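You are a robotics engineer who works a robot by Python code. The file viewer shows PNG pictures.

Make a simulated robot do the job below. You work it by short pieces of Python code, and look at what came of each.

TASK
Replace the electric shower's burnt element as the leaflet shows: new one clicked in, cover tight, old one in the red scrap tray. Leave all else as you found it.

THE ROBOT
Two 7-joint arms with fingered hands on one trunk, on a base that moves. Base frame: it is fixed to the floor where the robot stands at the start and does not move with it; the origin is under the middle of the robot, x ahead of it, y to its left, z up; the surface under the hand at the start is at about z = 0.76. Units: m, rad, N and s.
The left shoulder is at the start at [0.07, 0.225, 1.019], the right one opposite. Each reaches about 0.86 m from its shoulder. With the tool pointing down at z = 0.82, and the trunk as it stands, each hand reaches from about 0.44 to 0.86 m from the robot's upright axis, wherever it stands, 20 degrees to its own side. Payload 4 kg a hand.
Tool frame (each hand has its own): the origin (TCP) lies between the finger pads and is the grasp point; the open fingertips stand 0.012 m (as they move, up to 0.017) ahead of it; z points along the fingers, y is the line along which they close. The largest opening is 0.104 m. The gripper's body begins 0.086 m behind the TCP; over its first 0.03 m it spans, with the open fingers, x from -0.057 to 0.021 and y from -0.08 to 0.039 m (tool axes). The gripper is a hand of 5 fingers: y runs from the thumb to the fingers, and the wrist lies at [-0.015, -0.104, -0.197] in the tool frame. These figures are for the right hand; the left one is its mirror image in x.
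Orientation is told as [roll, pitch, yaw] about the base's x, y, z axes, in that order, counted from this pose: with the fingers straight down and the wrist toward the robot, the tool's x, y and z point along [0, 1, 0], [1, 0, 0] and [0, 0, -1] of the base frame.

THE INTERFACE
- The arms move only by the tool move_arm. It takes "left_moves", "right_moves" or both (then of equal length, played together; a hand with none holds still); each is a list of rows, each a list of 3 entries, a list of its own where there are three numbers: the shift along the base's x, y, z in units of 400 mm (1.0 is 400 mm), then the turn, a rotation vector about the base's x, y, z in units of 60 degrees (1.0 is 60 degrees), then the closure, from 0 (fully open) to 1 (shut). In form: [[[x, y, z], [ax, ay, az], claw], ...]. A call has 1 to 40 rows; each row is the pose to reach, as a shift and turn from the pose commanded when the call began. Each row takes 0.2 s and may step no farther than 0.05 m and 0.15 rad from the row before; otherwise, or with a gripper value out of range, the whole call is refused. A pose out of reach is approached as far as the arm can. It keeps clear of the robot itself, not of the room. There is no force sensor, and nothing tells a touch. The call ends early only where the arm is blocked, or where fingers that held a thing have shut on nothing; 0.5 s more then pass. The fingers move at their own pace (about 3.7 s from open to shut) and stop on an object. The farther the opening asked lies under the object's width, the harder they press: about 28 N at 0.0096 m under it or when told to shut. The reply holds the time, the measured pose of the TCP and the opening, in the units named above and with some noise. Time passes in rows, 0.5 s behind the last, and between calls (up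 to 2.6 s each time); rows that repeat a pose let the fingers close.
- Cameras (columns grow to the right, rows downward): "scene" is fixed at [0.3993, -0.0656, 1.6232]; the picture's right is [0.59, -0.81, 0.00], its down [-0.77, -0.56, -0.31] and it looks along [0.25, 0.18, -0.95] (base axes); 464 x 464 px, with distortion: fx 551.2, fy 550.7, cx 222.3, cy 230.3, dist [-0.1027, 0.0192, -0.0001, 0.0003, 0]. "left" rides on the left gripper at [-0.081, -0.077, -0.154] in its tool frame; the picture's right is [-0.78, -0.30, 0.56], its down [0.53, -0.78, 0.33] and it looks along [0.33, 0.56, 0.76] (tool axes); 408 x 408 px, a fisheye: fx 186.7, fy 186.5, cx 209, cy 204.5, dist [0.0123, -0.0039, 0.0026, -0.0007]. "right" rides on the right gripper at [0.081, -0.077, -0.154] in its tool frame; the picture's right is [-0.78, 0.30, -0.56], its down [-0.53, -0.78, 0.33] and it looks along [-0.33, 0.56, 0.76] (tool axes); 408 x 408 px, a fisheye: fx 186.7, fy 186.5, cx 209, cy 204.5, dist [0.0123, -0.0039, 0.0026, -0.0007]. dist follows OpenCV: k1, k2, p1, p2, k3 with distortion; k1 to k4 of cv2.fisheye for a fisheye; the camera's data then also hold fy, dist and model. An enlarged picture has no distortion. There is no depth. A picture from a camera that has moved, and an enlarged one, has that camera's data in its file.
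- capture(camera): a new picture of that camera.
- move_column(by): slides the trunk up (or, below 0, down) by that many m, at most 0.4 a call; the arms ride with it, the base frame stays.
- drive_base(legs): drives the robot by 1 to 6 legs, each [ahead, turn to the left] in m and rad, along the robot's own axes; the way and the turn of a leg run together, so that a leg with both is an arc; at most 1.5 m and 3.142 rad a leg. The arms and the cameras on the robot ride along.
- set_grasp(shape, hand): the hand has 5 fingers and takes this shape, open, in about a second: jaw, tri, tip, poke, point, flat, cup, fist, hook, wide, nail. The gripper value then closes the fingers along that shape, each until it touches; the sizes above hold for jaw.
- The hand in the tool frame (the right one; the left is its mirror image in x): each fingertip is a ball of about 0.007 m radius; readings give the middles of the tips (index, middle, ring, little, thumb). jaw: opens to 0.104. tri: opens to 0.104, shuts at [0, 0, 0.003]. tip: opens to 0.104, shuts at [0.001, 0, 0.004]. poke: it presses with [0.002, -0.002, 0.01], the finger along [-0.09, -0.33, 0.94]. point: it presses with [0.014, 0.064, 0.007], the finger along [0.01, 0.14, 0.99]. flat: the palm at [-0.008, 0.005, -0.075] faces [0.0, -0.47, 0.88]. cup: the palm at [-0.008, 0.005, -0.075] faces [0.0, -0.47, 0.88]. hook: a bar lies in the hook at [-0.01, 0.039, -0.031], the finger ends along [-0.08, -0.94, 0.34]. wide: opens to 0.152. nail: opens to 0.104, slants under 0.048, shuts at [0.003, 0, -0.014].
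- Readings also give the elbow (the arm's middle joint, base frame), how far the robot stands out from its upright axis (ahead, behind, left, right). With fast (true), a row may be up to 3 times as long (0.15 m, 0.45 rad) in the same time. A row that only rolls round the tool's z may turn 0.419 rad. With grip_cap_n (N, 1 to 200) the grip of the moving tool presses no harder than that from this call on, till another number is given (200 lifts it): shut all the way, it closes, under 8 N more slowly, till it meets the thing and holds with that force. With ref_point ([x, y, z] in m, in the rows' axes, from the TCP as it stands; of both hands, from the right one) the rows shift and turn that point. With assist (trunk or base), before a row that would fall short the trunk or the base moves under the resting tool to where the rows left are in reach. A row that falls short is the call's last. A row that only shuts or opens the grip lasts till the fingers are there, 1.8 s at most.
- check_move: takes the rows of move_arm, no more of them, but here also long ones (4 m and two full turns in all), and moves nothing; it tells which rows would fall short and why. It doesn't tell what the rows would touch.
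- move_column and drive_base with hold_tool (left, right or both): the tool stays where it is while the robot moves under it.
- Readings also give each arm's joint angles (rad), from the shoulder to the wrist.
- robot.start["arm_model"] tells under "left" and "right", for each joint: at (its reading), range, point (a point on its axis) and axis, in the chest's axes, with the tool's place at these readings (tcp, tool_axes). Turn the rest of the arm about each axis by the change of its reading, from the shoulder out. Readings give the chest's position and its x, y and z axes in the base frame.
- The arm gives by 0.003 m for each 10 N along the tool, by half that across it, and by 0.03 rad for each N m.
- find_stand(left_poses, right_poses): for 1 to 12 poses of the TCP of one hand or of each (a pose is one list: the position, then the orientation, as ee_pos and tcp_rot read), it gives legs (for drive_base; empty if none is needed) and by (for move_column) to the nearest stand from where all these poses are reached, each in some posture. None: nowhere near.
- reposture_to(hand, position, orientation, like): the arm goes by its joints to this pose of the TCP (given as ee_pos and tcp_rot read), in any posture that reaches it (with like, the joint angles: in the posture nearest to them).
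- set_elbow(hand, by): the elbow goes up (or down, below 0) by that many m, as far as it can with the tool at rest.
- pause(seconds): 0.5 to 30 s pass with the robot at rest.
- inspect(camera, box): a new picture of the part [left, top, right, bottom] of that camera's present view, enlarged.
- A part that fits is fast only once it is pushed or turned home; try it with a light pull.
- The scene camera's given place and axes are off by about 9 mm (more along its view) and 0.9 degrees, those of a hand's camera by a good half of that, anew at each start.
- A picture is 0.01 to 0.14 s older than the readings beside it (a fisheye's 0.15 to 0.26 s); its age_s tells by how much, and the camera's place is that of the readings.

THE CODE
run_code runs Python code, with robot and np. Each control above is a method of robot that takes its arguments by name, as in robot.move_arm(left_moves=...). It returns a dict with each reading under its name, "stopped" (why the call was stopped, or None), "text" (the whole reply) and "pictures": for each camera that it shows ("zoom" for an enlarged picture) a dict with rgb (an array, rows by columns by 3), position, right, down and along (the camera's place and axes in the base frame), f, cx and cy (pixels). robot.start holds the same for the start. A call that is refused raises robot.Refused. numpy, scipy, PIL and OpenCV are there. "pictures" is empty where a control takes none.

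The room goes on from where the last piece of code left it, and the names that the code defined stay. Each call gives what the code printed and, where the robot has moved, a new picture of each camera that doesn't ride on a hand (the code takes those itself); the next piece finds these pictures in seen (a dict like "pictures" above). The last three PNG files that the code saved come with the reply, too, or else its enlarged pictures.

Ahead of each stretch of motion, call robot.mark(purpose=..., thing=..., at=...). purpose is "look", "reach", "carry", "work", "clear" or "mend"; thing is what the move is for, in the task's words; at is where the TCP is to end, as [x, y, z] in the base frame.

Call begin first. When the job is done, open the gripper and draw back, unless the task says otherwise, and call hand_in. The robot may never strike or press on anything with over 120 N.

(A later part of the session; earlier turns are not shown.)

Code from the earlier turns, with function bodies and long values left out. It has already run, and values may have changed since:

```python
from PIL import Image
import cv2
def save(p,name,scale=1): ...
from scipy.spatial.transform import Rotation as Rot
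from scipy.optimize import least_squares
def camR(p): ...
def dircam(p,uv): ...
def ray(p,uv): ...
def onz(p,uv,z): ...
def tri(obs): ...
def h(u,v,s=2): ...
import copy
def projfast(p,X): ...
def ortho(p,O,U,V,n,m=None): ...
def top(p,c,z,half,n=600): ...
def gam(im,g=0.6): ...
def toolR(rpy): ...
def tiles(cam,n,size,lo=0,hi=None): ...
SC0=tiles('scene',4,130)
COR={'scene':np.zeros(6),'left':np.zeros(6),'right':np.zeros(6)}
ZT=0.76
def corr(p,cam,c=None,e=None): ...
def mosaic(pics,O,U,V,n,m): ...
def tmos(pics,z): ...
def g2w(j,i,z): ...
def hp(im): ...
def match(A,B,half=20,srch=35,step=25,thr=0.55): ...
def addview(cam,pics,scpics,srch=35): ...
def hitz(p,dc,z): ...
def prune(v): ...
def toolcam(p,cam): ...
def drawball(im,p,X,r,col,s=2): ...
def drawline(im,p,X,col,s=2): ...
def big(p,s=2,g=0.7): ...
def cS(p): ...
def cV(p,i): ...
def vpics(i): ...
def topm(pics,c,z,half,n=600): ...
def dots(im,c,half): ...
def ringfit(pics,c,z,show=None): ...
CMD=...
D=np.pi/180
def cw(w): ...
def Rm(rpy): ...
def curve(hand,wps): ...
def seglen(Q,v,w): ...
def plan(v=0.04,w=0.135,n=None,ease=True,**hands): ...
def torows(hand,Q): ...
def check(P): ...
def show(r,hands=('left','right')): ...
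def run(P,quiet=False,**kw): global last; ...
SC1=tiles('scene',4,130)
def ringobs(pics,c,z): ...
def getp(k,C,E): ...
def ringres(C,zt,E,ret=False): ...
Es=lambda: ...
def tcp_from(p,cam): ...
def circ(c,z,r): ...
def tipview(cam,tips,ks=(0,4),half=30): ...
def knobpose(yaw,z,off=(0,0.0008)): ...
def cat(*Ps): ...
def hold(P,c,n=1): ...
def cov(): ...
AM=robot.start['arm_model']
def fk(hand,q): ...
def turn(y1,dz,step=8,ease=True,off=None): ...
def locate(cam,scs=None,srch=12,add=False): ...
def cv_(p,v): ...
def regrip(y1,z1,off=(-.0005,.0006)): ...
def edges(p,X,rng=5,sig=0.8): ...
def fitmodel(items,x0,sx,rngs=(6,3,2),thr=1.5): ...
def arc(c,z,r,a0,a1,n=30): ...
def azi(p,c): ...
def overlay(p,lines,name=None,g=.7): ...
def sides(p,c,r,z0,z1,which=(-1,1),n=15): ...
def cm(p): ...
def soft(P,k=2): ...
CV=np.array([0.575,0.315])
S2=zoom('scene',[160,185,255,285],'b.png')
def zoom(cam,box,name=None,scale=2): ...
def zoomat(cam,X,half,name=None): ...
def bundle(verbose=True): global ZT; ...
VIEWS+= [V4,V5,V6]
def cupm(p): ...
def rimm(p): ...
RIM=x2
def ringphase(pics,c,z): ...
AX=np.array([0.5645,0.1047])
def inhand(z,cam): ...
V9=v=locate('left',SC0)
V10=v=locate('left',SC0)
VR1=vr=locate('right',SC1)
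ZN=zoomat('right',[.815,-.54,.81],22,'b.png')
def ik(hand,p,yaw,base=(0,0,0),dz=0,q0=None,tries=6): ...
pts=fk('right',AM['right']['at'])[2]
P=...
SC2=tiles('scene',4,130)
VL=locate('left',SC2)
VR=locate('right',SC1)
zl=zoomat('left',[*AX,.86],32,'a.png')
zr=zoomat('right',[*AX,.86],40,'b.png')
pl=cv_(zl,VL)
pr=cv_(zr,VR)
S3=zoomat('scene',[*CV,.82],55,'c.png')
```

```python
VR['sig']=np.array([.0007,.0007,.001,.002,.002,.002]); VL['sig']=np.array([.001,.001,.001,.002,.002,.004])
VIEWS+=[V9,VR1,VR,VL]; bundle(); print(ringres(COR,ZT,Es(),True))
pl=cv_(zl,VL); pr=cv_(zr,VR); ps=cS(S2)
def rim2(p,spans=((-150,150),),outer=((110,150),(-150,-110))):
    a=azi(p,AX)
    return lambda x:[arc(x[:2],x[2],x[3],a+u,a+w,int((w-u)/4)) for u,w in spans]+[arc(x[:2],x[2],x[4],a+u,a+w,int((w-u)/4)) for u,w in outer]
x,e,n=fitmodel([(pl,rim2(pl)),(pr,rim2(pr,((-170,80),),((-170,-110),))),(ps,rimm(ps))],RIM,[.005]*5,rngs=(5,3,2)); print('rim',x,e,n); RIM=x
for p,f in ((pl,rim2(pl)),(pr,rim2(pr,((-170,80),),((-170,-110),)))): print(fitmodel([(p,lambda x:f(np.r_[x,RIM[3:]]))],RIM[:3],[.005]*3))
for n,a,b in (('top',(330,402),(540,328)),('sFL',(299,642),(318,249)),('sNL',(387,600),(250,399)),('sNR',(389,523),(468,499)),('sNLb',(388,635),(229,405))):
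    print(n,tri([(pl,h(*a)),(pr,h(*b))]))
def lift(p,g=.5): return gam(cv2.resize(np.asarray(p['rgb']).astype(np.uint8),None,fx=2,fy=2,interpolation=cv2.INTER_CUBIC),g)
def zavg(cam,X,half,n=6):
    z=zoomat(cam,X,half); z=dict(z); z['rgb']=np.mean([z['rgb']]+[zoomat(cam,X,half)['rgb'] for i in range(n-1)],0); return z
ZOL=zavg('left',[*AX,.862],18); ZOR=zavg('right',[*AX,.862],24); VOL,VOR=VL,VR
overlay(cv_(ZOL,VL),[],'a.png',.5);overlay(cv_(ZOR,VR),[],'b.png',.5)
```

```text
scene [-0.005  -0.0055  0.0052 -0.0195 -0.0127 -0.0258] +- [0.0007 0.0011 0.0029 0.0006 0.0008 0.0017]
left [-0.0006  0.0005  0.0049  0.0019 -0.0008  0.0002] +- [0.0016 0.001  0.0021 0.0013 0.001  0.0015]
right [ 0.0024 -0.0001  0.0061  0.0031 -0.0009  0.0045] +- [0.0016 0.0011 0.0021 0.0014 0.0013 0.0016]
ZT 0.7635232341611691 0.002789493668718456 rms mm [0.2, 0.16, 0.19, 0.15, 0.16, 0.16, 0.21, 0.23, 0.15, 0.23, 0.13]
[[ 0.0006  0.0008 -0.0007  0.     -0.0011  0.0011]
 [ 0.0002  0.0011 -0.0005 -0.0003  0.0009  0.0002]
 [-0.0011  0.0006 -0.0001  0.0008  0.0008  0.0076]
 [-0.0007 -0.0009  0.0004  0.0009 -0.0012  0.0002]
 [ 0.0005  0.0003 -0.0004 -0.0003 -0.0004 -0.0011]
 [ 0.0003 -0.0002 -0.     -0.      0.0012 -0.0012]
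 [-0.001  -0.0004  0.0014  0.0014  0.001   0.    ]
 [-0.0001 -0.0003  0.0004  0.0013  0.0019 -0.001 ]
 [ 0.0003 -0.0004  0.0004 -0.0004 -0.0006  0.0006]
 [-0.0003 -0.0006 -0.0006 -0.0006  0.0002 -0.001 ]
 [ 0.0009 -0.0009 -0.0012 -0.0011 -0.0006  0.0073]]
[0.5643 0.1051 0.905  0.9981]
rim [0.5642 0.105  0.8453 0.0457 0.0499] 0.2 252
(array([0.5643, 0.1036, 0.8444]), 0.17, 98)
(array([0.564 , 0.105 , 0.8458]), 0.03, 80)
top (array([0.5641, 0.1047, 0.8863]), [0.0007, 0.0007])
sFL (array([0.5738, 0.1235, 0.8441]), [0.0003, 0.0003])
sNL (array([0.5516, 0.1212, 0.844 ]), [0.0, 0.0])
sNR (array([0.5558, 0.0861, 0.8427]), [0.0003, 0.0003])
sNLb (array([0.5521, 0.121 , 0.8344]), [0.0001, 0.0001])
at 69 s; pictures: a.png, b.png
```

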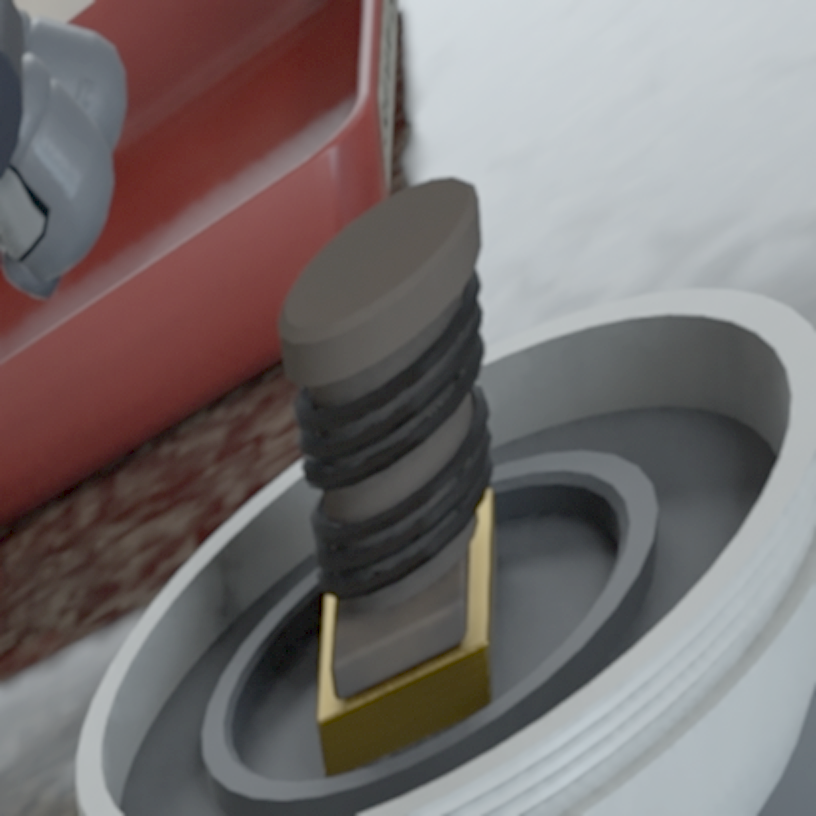

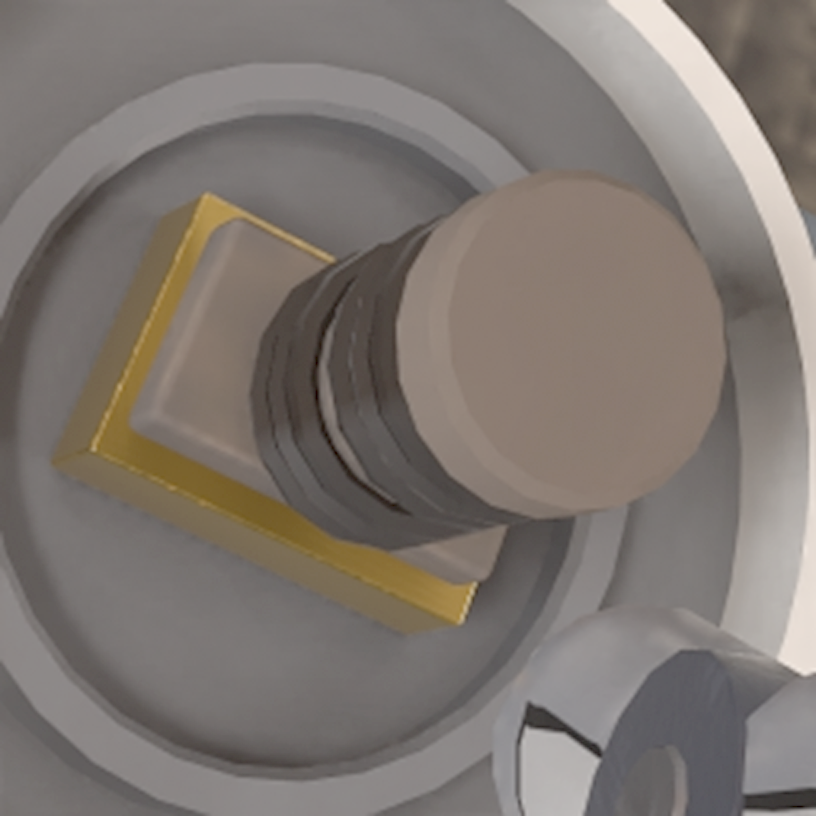

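```python
AX=RIM[:2].copy()
def rimalign(v,z,spans=((-150,150),),outer=((110,150),(-150,-110))):
    p=cv_(z,v); f=rim2(p,spans,outer); x,e,n=fitmodel([(p,lambda x:f(np.r_[x,RIM[3:]]))],RIM[:3],[.005]*3,rngs=(8,4,2))
    v2=dict(v); v2['e']=v['e']+np.r_[RIM[:3]-x,0,0,0]; print('  rim shift mm',np.round((RIM[:3]-x)*1000,2),e,n); return v2
VOL=rimalign(VL,zl); VOR=rimalign(VR,zr,((-170,80),),((-170,-110),))
pl=cv_(ZOL,VOL); pr=cv_(ZOR,VOR)
def seg(a,b,n=12,m=.1): return np.array(a)+np.linspace(m,1-m,n)[:,None]*(np.array(b)-np.array(a))
def place(L,pose): R=Rot.from_euler('xyz',pose[3:6]).as_matrix(); return [X@R.T+pose[:3] for X in L]
def sock(x,which):
    a,b=x[4],x[5]; L=[seg([-a,b,0],[a,b,0]),seg([-a,b,0],[-a,-b,0]),seg([a,b,0],[a,b*.45,0]),seg([-a,-b,0],[-a+.003,-b,0],5)]
    if which=='l': L=L[:3]+[seg([a,b,0],[a,b,-.008]),seg([-a,b,-.009],[-a,-b,-.009])]
    return place(L,np.r_[x[:3],0,0,x[3]])
x,e,n=fitmodel([(pl,lambda x:sock(x,'l')[:4]),(pr,lambda x:sock(x,'r'))],[*AX,.8435,6*D,.011,.018],[.003,.003,.003,.05,.002,.002],rngs=(5,3,2),thr=.8); print('socket',x,x[3]/D,e,n); SOCK=x
for n,a,b in (('top',(380,258),(585,333)),('pNL',(464,603),(148,412)),('pFL',(334,661),(236,222)),('pNLb',(464,640),(130,428))):
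    X,e=tri([(pl,h(*a)),(pr,h(*b))]); print(n,X,e,Rot.from_euler('z',-SOCK[3]).apply(X-SOCK[:3]))
EH,ER,EA,EB,ET=.0435,.0115,.008,.016,.005
def elem_all(pose):
    L=[arc((0,0),EH,ER-.0012,0,360,50),arc((0,0),EH-.0012,ER,0,360,50),arc((0,0),EH-.006,ER,0,360,50)]
    for z_ in (0,ET): L.append(np.array([[EA,EB,z_],[-EA,EB,z_],[-EA,-EB,z_],[EA,-EB,z_],[EA,EB,z_]]))
    return place(L,pose)
pose0=np.r_[SOCK[:3],0,0,SOCK[3]]
overlay(pl,sock(SOCK,'l')+elem_all(pose0),'a.png',.5);overlay(pr,sock(SOCK,'r')+elem_all(pose0),'b.png',.5)
```

```text
rim shift mm [-0.15  1.38  0.87] 0.17 98
  rim shift mm [ 0.18 -0.03 -0.43] 0.03 80
socket [0.5653 0.1049 0.8425 0.1096 0.0113 0.0175] 6.277366643131477 0.28 90
top [0.5639 0.105  0.8867] [0.0005, 0.0005] [-0.0014  0.0003  0.0442]
pNL [0.5548 0.1201 0.8489] [0.0003, 0.0003] [-0.0087  0.0162  0.0064]
pFL [0.5715 0.1216 0.8494] [0.0001, 0.0001] [0.008  0.0159 0.0069]
pNLb [0.5551 0.1192 0.8432] [0.0, 0.0] [-0.0086  0.0154  0.0007]
at 69 s; pictures: a.png, b.png
```

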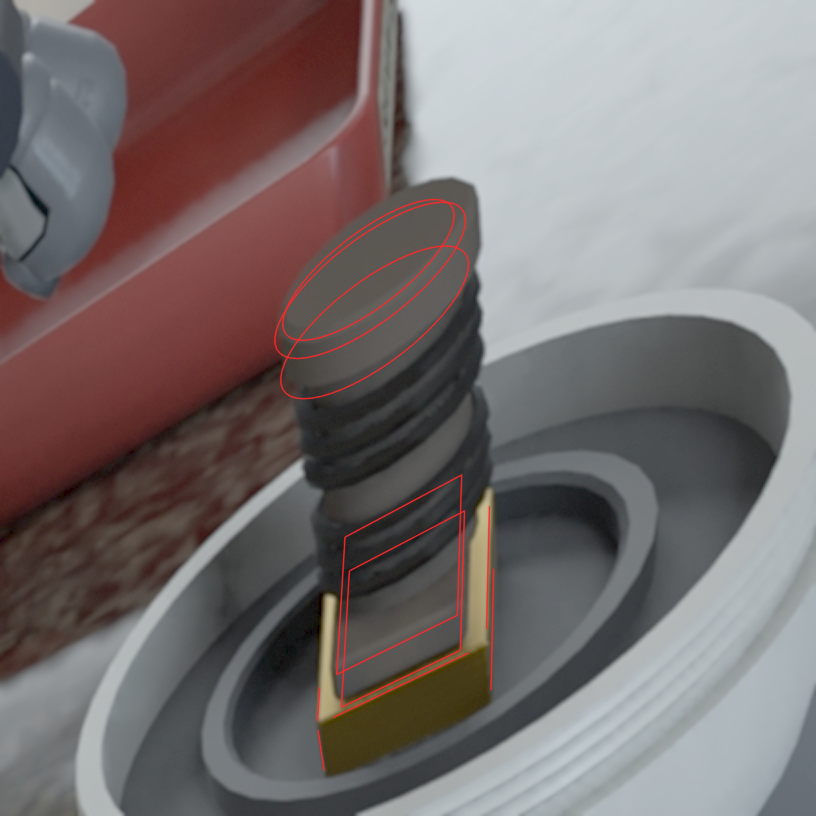

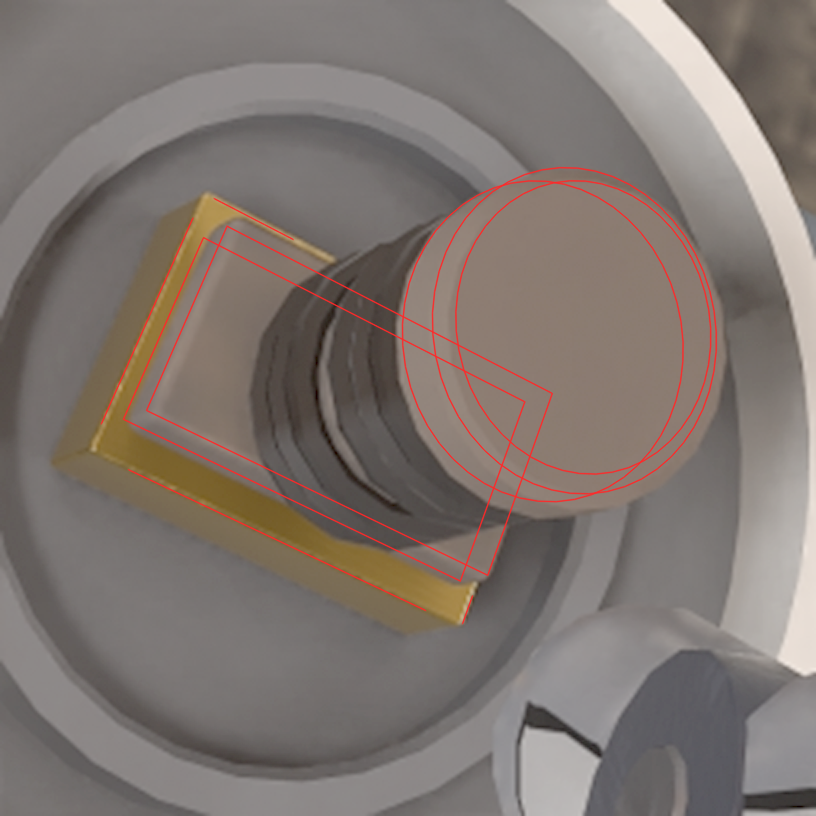

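```python
P=hold(plan(v=.02,right=[([AX[0]-.0012,AX[1]-.0003,.874],6,None)]),1.0,2); assert 'every row' in check(P)
robot.mark(purpose='reach',thing="burnt element",at=list(map(float,P['right'][-1,:3])))
r=run(P); OLDG=copy.deepcopy(CMD['right'])
VG=locate('right',SC1); ZG0=zavg('right',[*AX,.858],30,3); ZG0w=zoomat('right',[*AX,.85],58); overlay(cv_(ZG0,VG),[],'a.png',.55)
VL2=locate('left',SC2); ZGL=zavg('left',[*AX,.862],20,3); ZGLw=zoomat('left',[*AX,.86],32); overlay(cv_(ZGL,VL2),[],'b.png',.55)
```

```text
t 72.8 stopped None chest [0.0005, 0.0002, 1.0185]
right [0.5628, 0.1047, 0.875] [0.003, 0.002, 0.099] w 0.0154 err mm [-0.2  0.   1. ] rot err [ 0.003  0.002 -0.006] q [1.557, 0.045, -1.386, 1.487, 0.916, -1.578, 1.276] elbow [0.4016, -0.2206, 1.0168]
   tips [[0.0092, 0.0135, 0.0042], [-0.0096, 0.0156, 0.003], [-0.0248, -0.0063, -0.0644], [-0.0376, -0.0057, -0.0705], [-0.0003, -0.0157, 0.0028]]
right joints allow a turn about the tool's z of [1.222, -2.269]
right view 11 matches 117 median shift [0.0002 0.0005 0.    ]
  seen TCP [0.5636 0.1051 0.8738] minus cmd mm [ 0.6  0.4 -0.2] rot err [ 0.0006  0.0004 -0.0043] n 115 e [ 0.0009 -0.0005 -0.0023  0.0006  0.0008 -0.0001]
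left view 11 matches 71 median shift [0.0005 0.0001 0.    ]
  seen TCP [0.6097 0.4197 0.8845] minus cmd mm [-0.3 -0.3 -0.5] rot err [-0.0013 -0.0014 -0.0018] n 71 e [ 0.0005  0.     -0.0017 -0.0016 -0.0002 -0.0006]
at 73 s; pictures: scene, a.png, b.png
```

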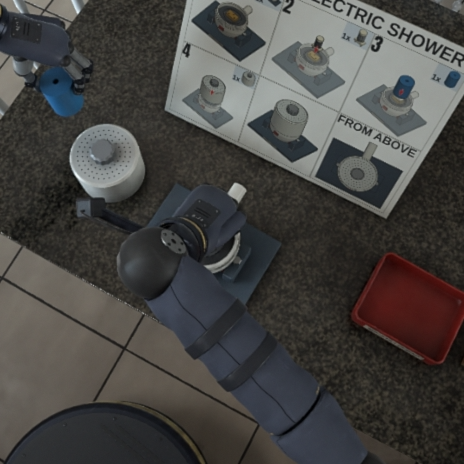

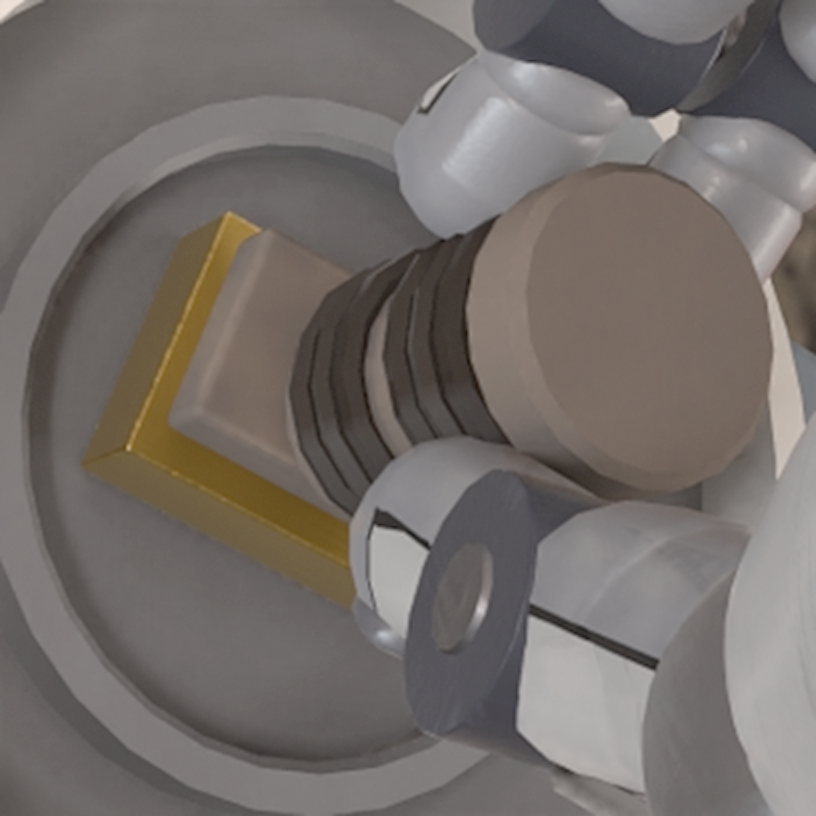

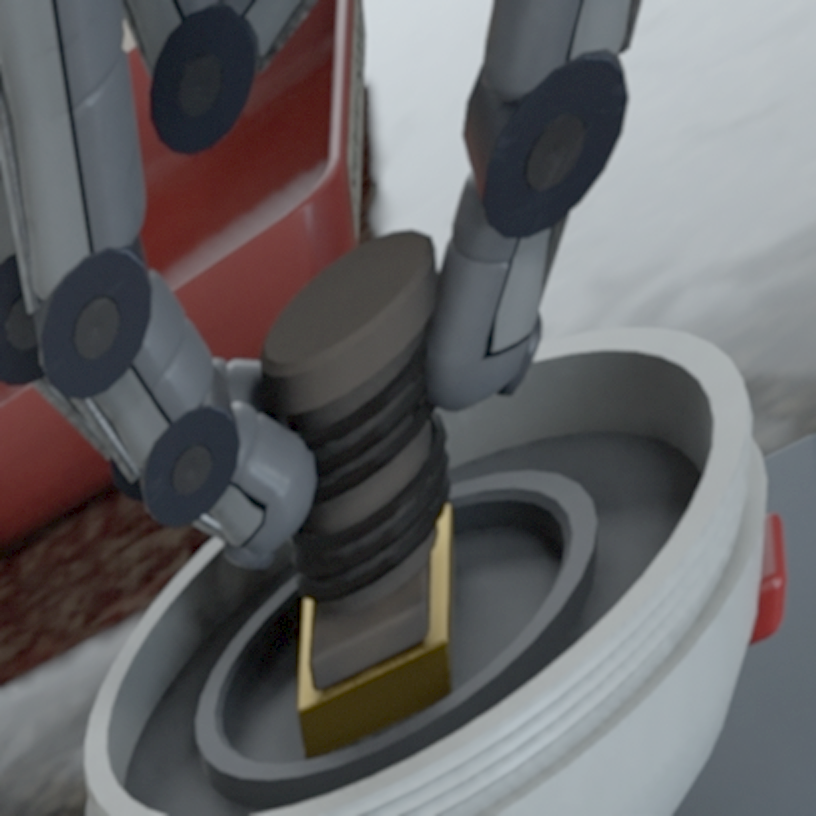

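```python
def vrows(hand,dzs,c=None):
    s=CMD[hand]; return {hand:np.array([np.r_[s['p']+[0,0,d],s['rpy'],s['c'] if c is None else c] for d in dzs])}
P=vrows('right',[.002,.005,.009,.014,.02,.027,.033,.036,.0365])
robot.mark(purpose='work',thing="burnt element (pull out of the socket)",at=list(map(float,P['right'][-1,:3])))
r=run(P)
VG1=locate('right',SC1); ZG1=zavg('right',[*AX,.878],36,3); ZG1w=zoomat('right',[*AX,.85],45); overlay(cv_(ZG1,VG1),[],'a.png',.55)
VL3=locate('left',SC2); ZGL1=zavg('left',[*AX,.865],16,6); ZGL1w=zoomat('left',[*AX,.875],32); overlay(cv_(ZGL1,VL3),[],'b.png',.55); save(ZGL1w,'c.png',2)
```

```text
t 75.7 stopped None chest [0.0005, -0.0008, 1.0255]
right [0.5622, 0.1062, 0.9112] [0.001, 0.002, 0.101] w 0.0148 err mm [-0.8  1.5  0.7] rot err [ 0.001  0.002 -0.004] q [1.597, 0.035, -1.347, 1.468, 0.948, -1.613, 1.25] elbow [0.399, -0.2174, 1.0385]
   tips [[0.0092, 0.0135, 0.0042], [-0.0093, 0.0161, 0.0035], [-0.0249, -0.005, -0.0652], [-0.0376, -0.0057, -0.0705], [-0.0003, -0.0157, 0.0028]]
right joints allow a turn about the tool's z of [1.047, -2.094]
right view 11 matches 137 median shift [ 0.0013 -0.0021  0.    ]
  seen TCP [0.564  0.1044 0.9109] minus cmd mm [ 1.  -0.2  0.4] rot err [ 0.0007  0.0004 -0.0046] n 132 e [ 0.0013 -0.0022  0.0002  0.0003 -0.0003 -0.0003]
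left view 11 matches 72 median shift [-0.0008  0.0008  0.    ]
  seen TCP [0.6103 0.4197 0.8844] minus cmd mm [ 0.3 -0.3 -0.6] rot err [-0.0009 -0.0014 -0.0021] n 72 e [-0.0006  0.0007 -0.0002 -0.0002  0.0004 -0.0002]
at 76 s; pictures: scene, a.png, b.png, c.png
```

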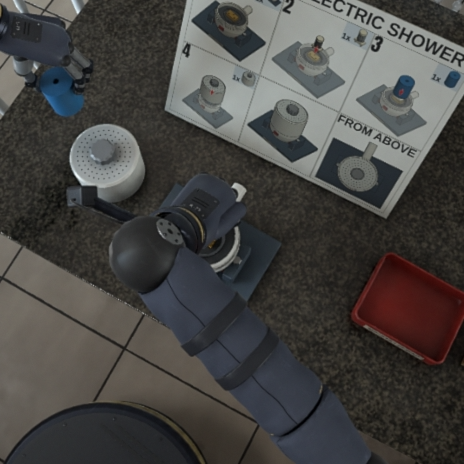

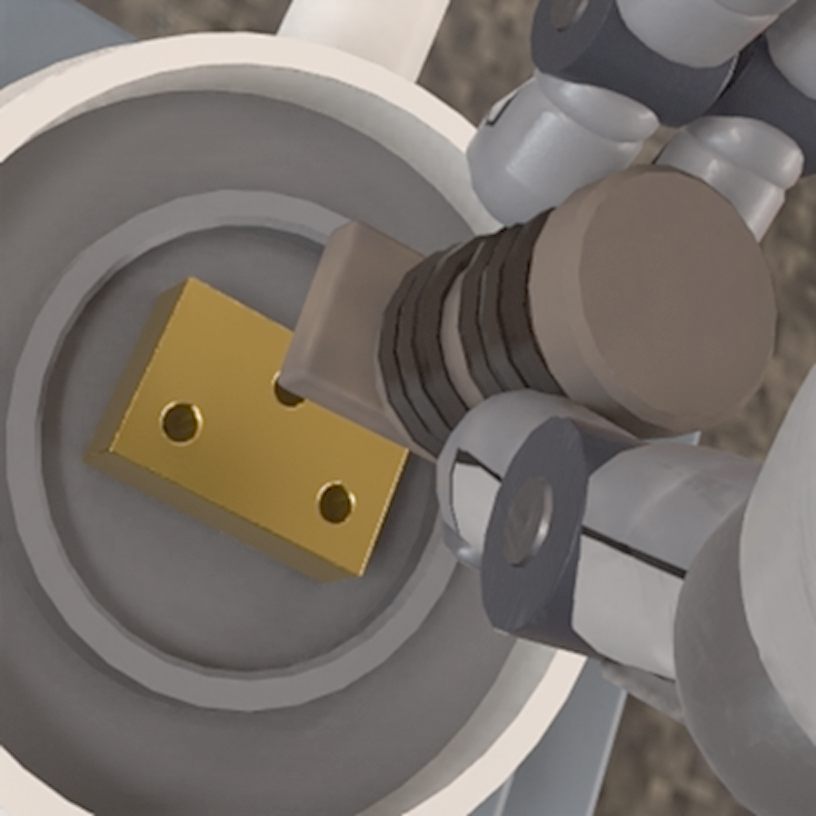

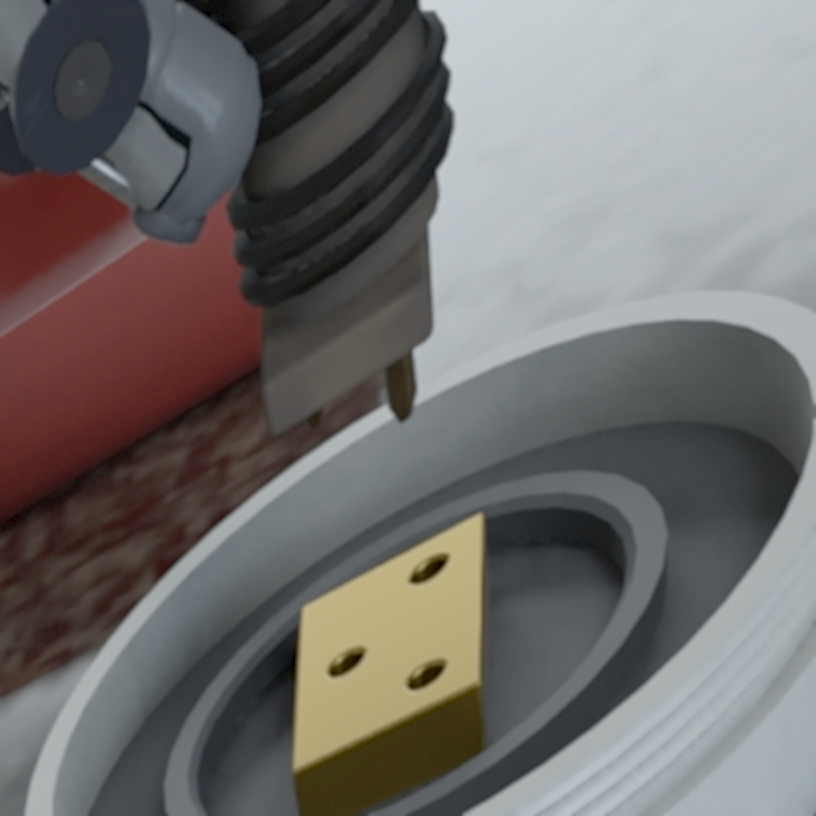

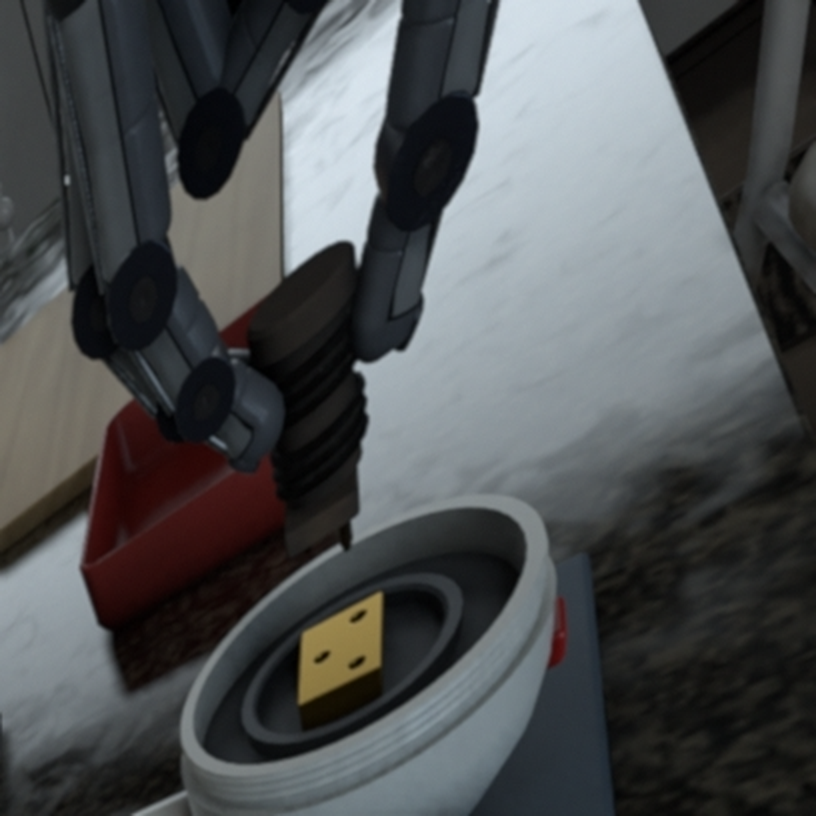

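```python
VL3a=rimalign(VL3,ZGL1w); VG1a=rimalign(VG1,ZG1w,((-170,60),),((-170,-110),))
pl=cv_(ZGL1,VL3a); pr=cv_(ZG1,VG1a); HOLES=[]
for n,a,b in (('L',(426.5,674),(181.5,423)),('R',(428.5,569),(336,503)),('M',(347,661),(291,386)),('FL',(294,770),(190,277)),('NL',(480,685),(109,448)),('NR',(484,513),(361,575))):
    X,e=tri([(pl,h(*a)),(pr,h(*b))]); HOLES.append(X); print(n,X,e,Rot.from_euler('z',-SOCK[3]).apply(X-[*AX,0]))
HOLES=np.array(HOLES); d=HOLES[0]-HOLES[1]; print('hole yaw',np.arctan2(-d[0],d[1])/D)
hh=onz(pr,[h(181.5,423),h(336,503)],.843); d=hh[0]-hh[1]; print(hh,np.arctan2(-d[0],d[1])/D,np.linalg.norm(d))
# element shape from the seated, untouched old element
pl0=cv_(ZOL,VOL); pr0=cv_(ZOR,VOR)
def capL(p,pose,sh,far=(100,260),near=True):
    H,R,Hc=sh[:3]; a=azi(p,pose[:2])-pose[5]/D; el=np.arctan2(p['position'][2]-pose[2]-H,np.linalg.norm(p['position'][:2]-pose[:2]))
    L=[arc((0,0),H-.0012,R,a+far[0],a+far[1],24)] if el>.78 else [arc((0,0),H,R-.0012,a+130,a+230,16)]
    if near: L.append(arc((0,0),H-Hc,R,a-55,a+25,14))
    return L
def plateR(sh,full=True):
    A,B,T=sh[3:6]
    return [seg([A,B,.0005],[-A,B,.0005],14,.15),seg([-A,B-.001,.0005],[-A,.005,.0005],10),seg([A,B-.001,T-.0003],[A,.009,T-.0003],8)]
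def plateL(sh):
    A,B,T=sh[3:6]
    return [seg([A,B-.0005,.0002],[-A,B-.0005,.0002],14,.15),seg([A,B-.001,.001],[A,B-.001,T],6),seg([-A,B-.001,.001],[-A,B-.001,T],6),seg([-A,B-.001,T-.001],[-A,.008,T-.001],6)]
def capsides(p,pose,sh):
    a=(azi(p,pose[:2])*D-pose[5]); H,R,Hc=sh[:3]
    return [seg([R*np.cos(a+s),R*np.sin(a+s),H-Hc],[R*np.cos(a+s),R*np.sin(a+s),H-.0012],6) for s in (-1.53,1.53)]
def mR(p,pose,sh,**k): return place(capL(p,pose,sh,**k)+plateR(sh),pose)
def mL(p,pose,sh,sd=True): return place(capL(p,pose,sh,near=False)+plateL(sh)+(capsides(p,pose,sh) if sd else []),pose)
ZS=.843
def ps_(x): return np.r_[x[0],x[1],ZS,0,0,x[2]]
x,e,n=fitmodel([(pl0,lambda x:mL(pl0,ps_(x),x[3:])),(pr0,lambda x:mR(pr0,ps_(x),x[3:]))],[*AX,6.2*D,.044,.012,.006,.0085,.016,.006],[.002,.002,.05]+[.002]*6,rngs=(5,3,2),thr=.6)
print(x,x[2]/D,e,n); SH=x[3:]; SEAT=ps_(x)
Image.fromarray(np.hstack([overlay(pl0,mL(pl0,SEAT,SH),None,.5),overlay(pr0,mR(pr0,SEAT,SH),None,.5)])).save('a.png')
plw=cv_(ZGL1w,VL3a)
x,e,n=fitmodel([(pl,lambda x:place(plateL(SH),x)),(plw,lambda x:mL(plw,x,SH,False)),(pr,lambda x:mR(pr,x,SH))],SEAT+[0,0,.036,0,0,0],[.003]*3+[.1]*3,rngs=(7,4,3,2),thr=.6)
print('old in hand',x[:3],x[3:]/D,e,n); OLDP=x
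Image.fromarray(np.hstack([overlay(pl,mL(pl,x,SH),None,.5),overlay(pr,mR(pr,x,SH),None,.5)])).save('b.png')
```

```text
rim shift mm [-0.22  1.52  0.84] 0.18 98
  rim shift mm [ 0.09 -0.02 -0.14] 0.19 64
L [0.559  0.1153 0.8431] [0.0001, 0.0001] [-0.004   0.0108  0.8431]
R [0.5614 0.0936 0.8432] [0.0001, 0.0001] [-0.004  -0.011   0.8432]
M [0.5701 0.1058 0.8434] [0.0002, 0.0002] [0.006  0.0001 0.8434]
FL [0.5744 0.1234 0.8431] [0.0001, 0.0001] [0.0121 0.0172 0.8431]
NL [0.5521 0.1211 0.8425] [0.0002, 0.0002] [-0.0102  0.0173  0.8425]
NR [0.5558 0.0864 0.8429] [0.0003, 0.0003] [-0.0104 -0.0175  0.8429]
hole yaw 6.370601696147368
[[0.5592 0.1152 0.843 ]
 [0.5616 0.0935 0.843 ]] 6.281151175347987 0.021868612975256788
[0.5641 0.1051 0.1073 0.0445 0.012  0.0059 0.0081 0.0156 0.0038] 6.145406881649926 0.18 114
Traceback (most recent call last):
  File "code38", line 32, in <module>
    x,e,n=fitmodel([(pl,lambda x:place(plateL(SH),x)),(plw,lambda x:mL(plw,x,SH,False)),(pr,lambda x:mR(pr,x,SH))],SEAT+[0,0,.036,0,0,0],[.003]*3+[.1]*3,rngs=(7,4,3,2),thr=.6)
          ~~~~~~~~^^^^^^^^^^^^^^^^^^^^^^^^^^^^^^^^^^^^^^^^^^^^^^^^^^^^^^^^^^^^^^^^^^^^^^^^^^^^^^^^^^^^^^^^^^^^^^^^^^^^^^^^^^^^^^^^^^^^^^^^^^^^^^^^^^^^^^^^^^^^^^^^^^^^^^^^^^^^^
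  File "code26", line 23, in fitmodel
    s=least_squares(res,x,x_scale=np.array(sx),loss='cauchy',f_scale=0.6); x=s.x
  File "code26", line 21, in res
    out=[(((proj(p,X)-e)*nn).sum(1))[st>thr] for (p,fn),ob in zip(items,obs) for X,(e,nn,st) in zip(fn(y),ob)]
            ~~~~~~~~~^~
ValueError: operands could not be broadcast together with shapes (16,2) (24,2)
at 76 s; pictures: a.png
```

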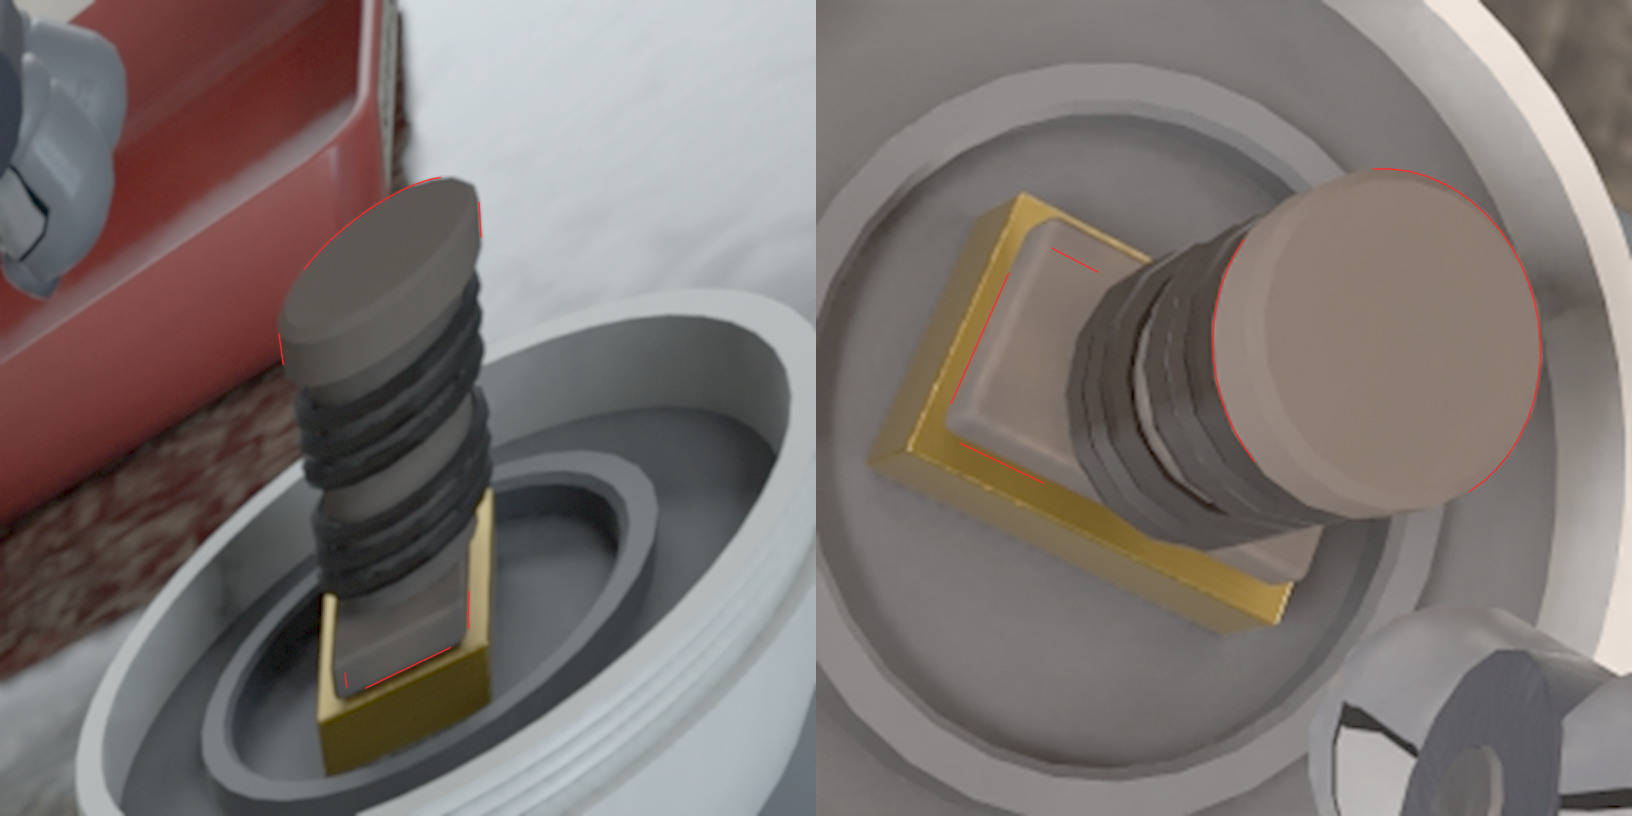

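```python
def capL(p,pose,sh,far=(100,260),near=True,steep=True):
    H,R,Hc=sh[:3]; a=azi(p,pose[:2])-pose[5]/D
    L=[arc((0,0),H-.0012,R,a+far[0],a+far[1],24)] if steep else [arc((0,0),H,R-.0012,a+130,a+230,16)]
    if near: L.append(arc((0,0),H-Hc,R,a-55,a+25,14))
    return L
def plateR(sh):
    A,B,T,A2=sh[3:7]
    return [seg([A2,B,.0005],[-A,B,.0005],14,.15),seg([-A,B-.001,.0005],[-A,.005,.0005],10),seg([A2,B-.001,T-.0003],[A2,.009,T-.0003],8)]
def plateL(sh):
    A,B,T,A2=sh[3:7]
    return [seg([A2,B-.0005,.0002],[-A,B-.0005,.0002],14,.15),seg([A2,B-.001,.001],[A2,B-.001,T],6),seg([-A,B-.001,.001],[-A,B-.001,T],6),seg([A2,B-.001,T-.001],[A2,.006,T-.001],6),seg([-A,B-.001,.001],[-A,.004,.001],6)]
def mL(p,pose,sh,sd=True): return place(capL(p,pose,sh,near=False,steep=False)+plateL(sh)+(capsides(p,pose,sh) if sd else []),pose)
x,e,n=fitmodel([(pl0,lambda x:mL(pl0,ps_(x),x[3:])),(pr0,lambda x:mR(pr0,ps_(x),x[3:]))],[*AX,6.2*D,.0445,.012,.006,.008,.0156,.005,.01],[.002,.002,.05]+[.002]*7,rngs=(3,2),thr=.6)
print(x,x[2]/D,e,n); SH=x[3:]; SEAT=ps_(x)
Image.fromarray(np.hstack([overlay(pl0,mL(pl0,SEAT,SH),None,.5),overlay(pr0,mR(pr0,SEAT,SH),None,.5)])).save('a.png')
x,e,n=fitmodel([(pl,lambda x:place(plateL(SH),x)),(plw,lambda x:mL(plw,x,SH,False)),(pr,lambda x:mR(pr,x,SH))],SEAT+[0,0,.036,0,0,0],[.003]*3+[.1]*3,rngs=(7,4,3,2),thr=.6)
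print('old in hand',x[:3],x[3:]/D,e,n); OLDP=x
PINS=np.array([[-.004,.011,0],[-.004,-.011,0],[.006,0,0]])
def pinL(pose,l=.009): return place([np.array([a,a-[0,0,l]]) for a in PINS],pose)
Image.fromarray(np.hstack([overlay(pl,mL(pl,x,SH)+pinL(x),None,.5),overlay(pr,mR(pr,x,SH),None,.5)])).save('b.png')
print(tri([(pl,h(403,421)),(dict(position=pinL(x)[0][0],right=[1,0,0],down=[0,-1,0],along=[0,0,-1],f=1,cx=0,cy=0),[0,0])]))
# tray
T=onz(cS(seen['scene']),[[388,254],[352,319],[441,362],[464,291]],.79); print(T)
zoom('scene',[340,240,464,375],'c.png')
```

```text
[0.5642 0.1051 0.1084 0.0445 0.012  0.0059 0.0077 0.0156 0.006  0.01  ] 6.210741755751626 0.19 140
old in hand [0.5648 0.1048 0.881 ] [-2.7274 -1.9036 10.7331] 0.44 126
(array([0.5588, 0.1149, 0.8729]), [0.0, 0.0])
[[ 0.7262 -0.131   0.79  ]
 [ 0.6073 -0.1423  0.79  ]
 [ 0.6347 -0.2864  0.79  ]
 [ 0.749  -0.259   0.79  ]]
at 76 s; pictures: a.png, b.png, c.png
```

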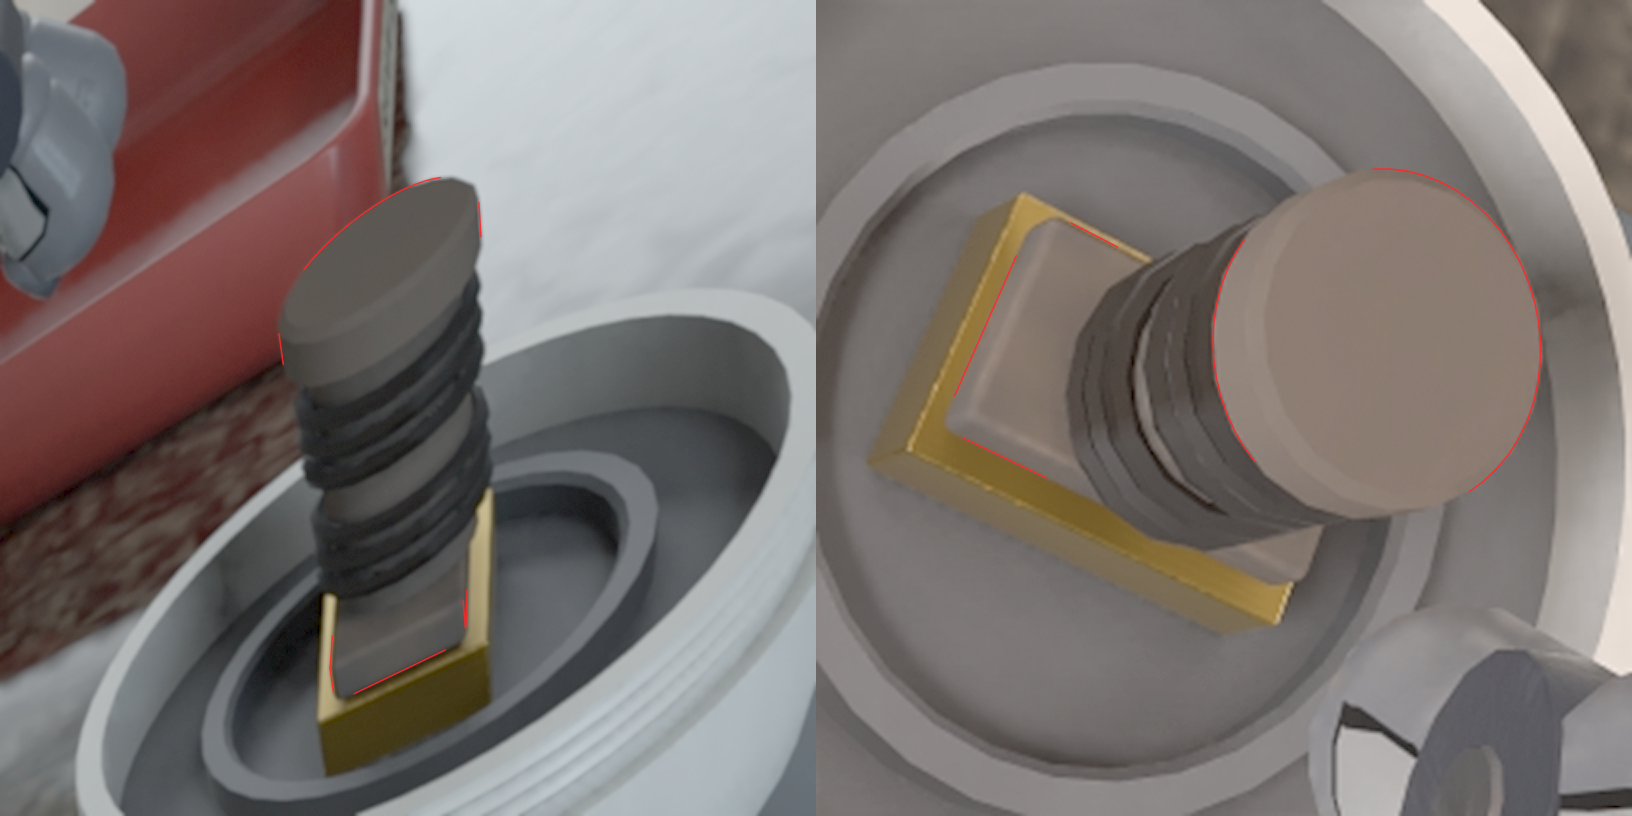

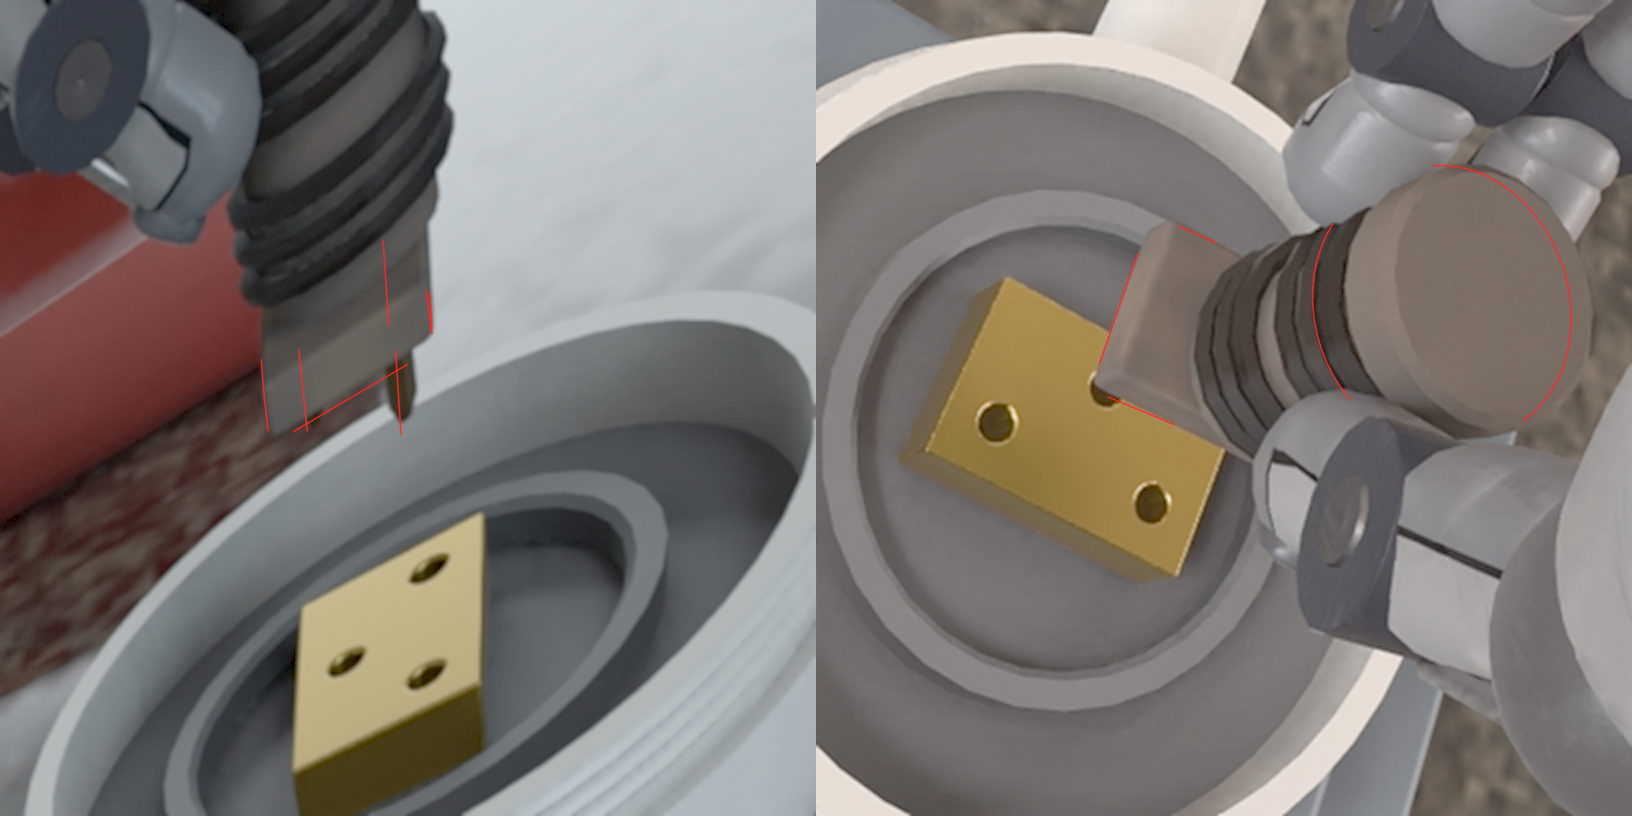

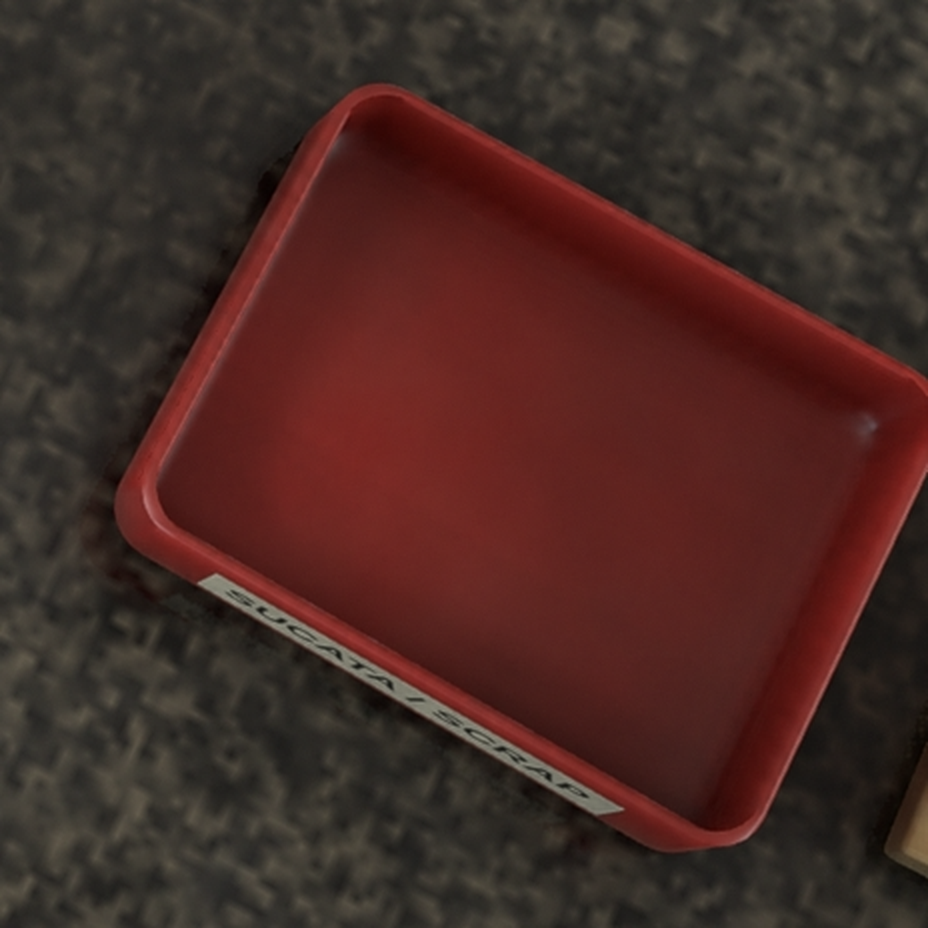

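```python
TR=np.array([.679,-.208])
P=soft(plan(v=.035,right=[([.585,.03,.915],6,None),([.66,-.17,.88],6,None),([*TR,.835],6,None),([*TR,.8045],6,None)]));assert 'every row' in check(P)
robot.mark(purpose='carry',thing="burnt element to the red scrap tray",at=[*map(float,TR),.8045])
r=run(P)
z=zoomat('right',[*TR,.79],40,'a.png'); z=zoomat('left',[*TR,.79],20,'b.png')
S4=zoomat('scene',[*AX,.843],39,'c.png')
```

```text
t 79.0 stopped None chest [0.0004, -0.001, 1.0252]
right [0.6794, -0.2067, 0.8046] [0.001, 0.001, 0.101] w 0.0152 err mm [0.4 1.3 0.1] rot err [ 0.001  0.001 -0.004] q [1.354, 0.696, -1.304, 1.445, 1.0, -1.154, 0.682] elbow [0.3308, -0.4209, 0.974]
   tips [[0.0092, 0.0135, 0.0042], [-0.0086, 0.0159, 0.0033], [-0.0249, -0.005, -0.0652], [-0.0376, -0.0057, -0.0705], [0.001, -0.0148, 0.0024]]
right joints allow a turn about the tool's z of [1.92, -1.571]
at 79 s; pictures: scene, a.png, b.png, c.png
```

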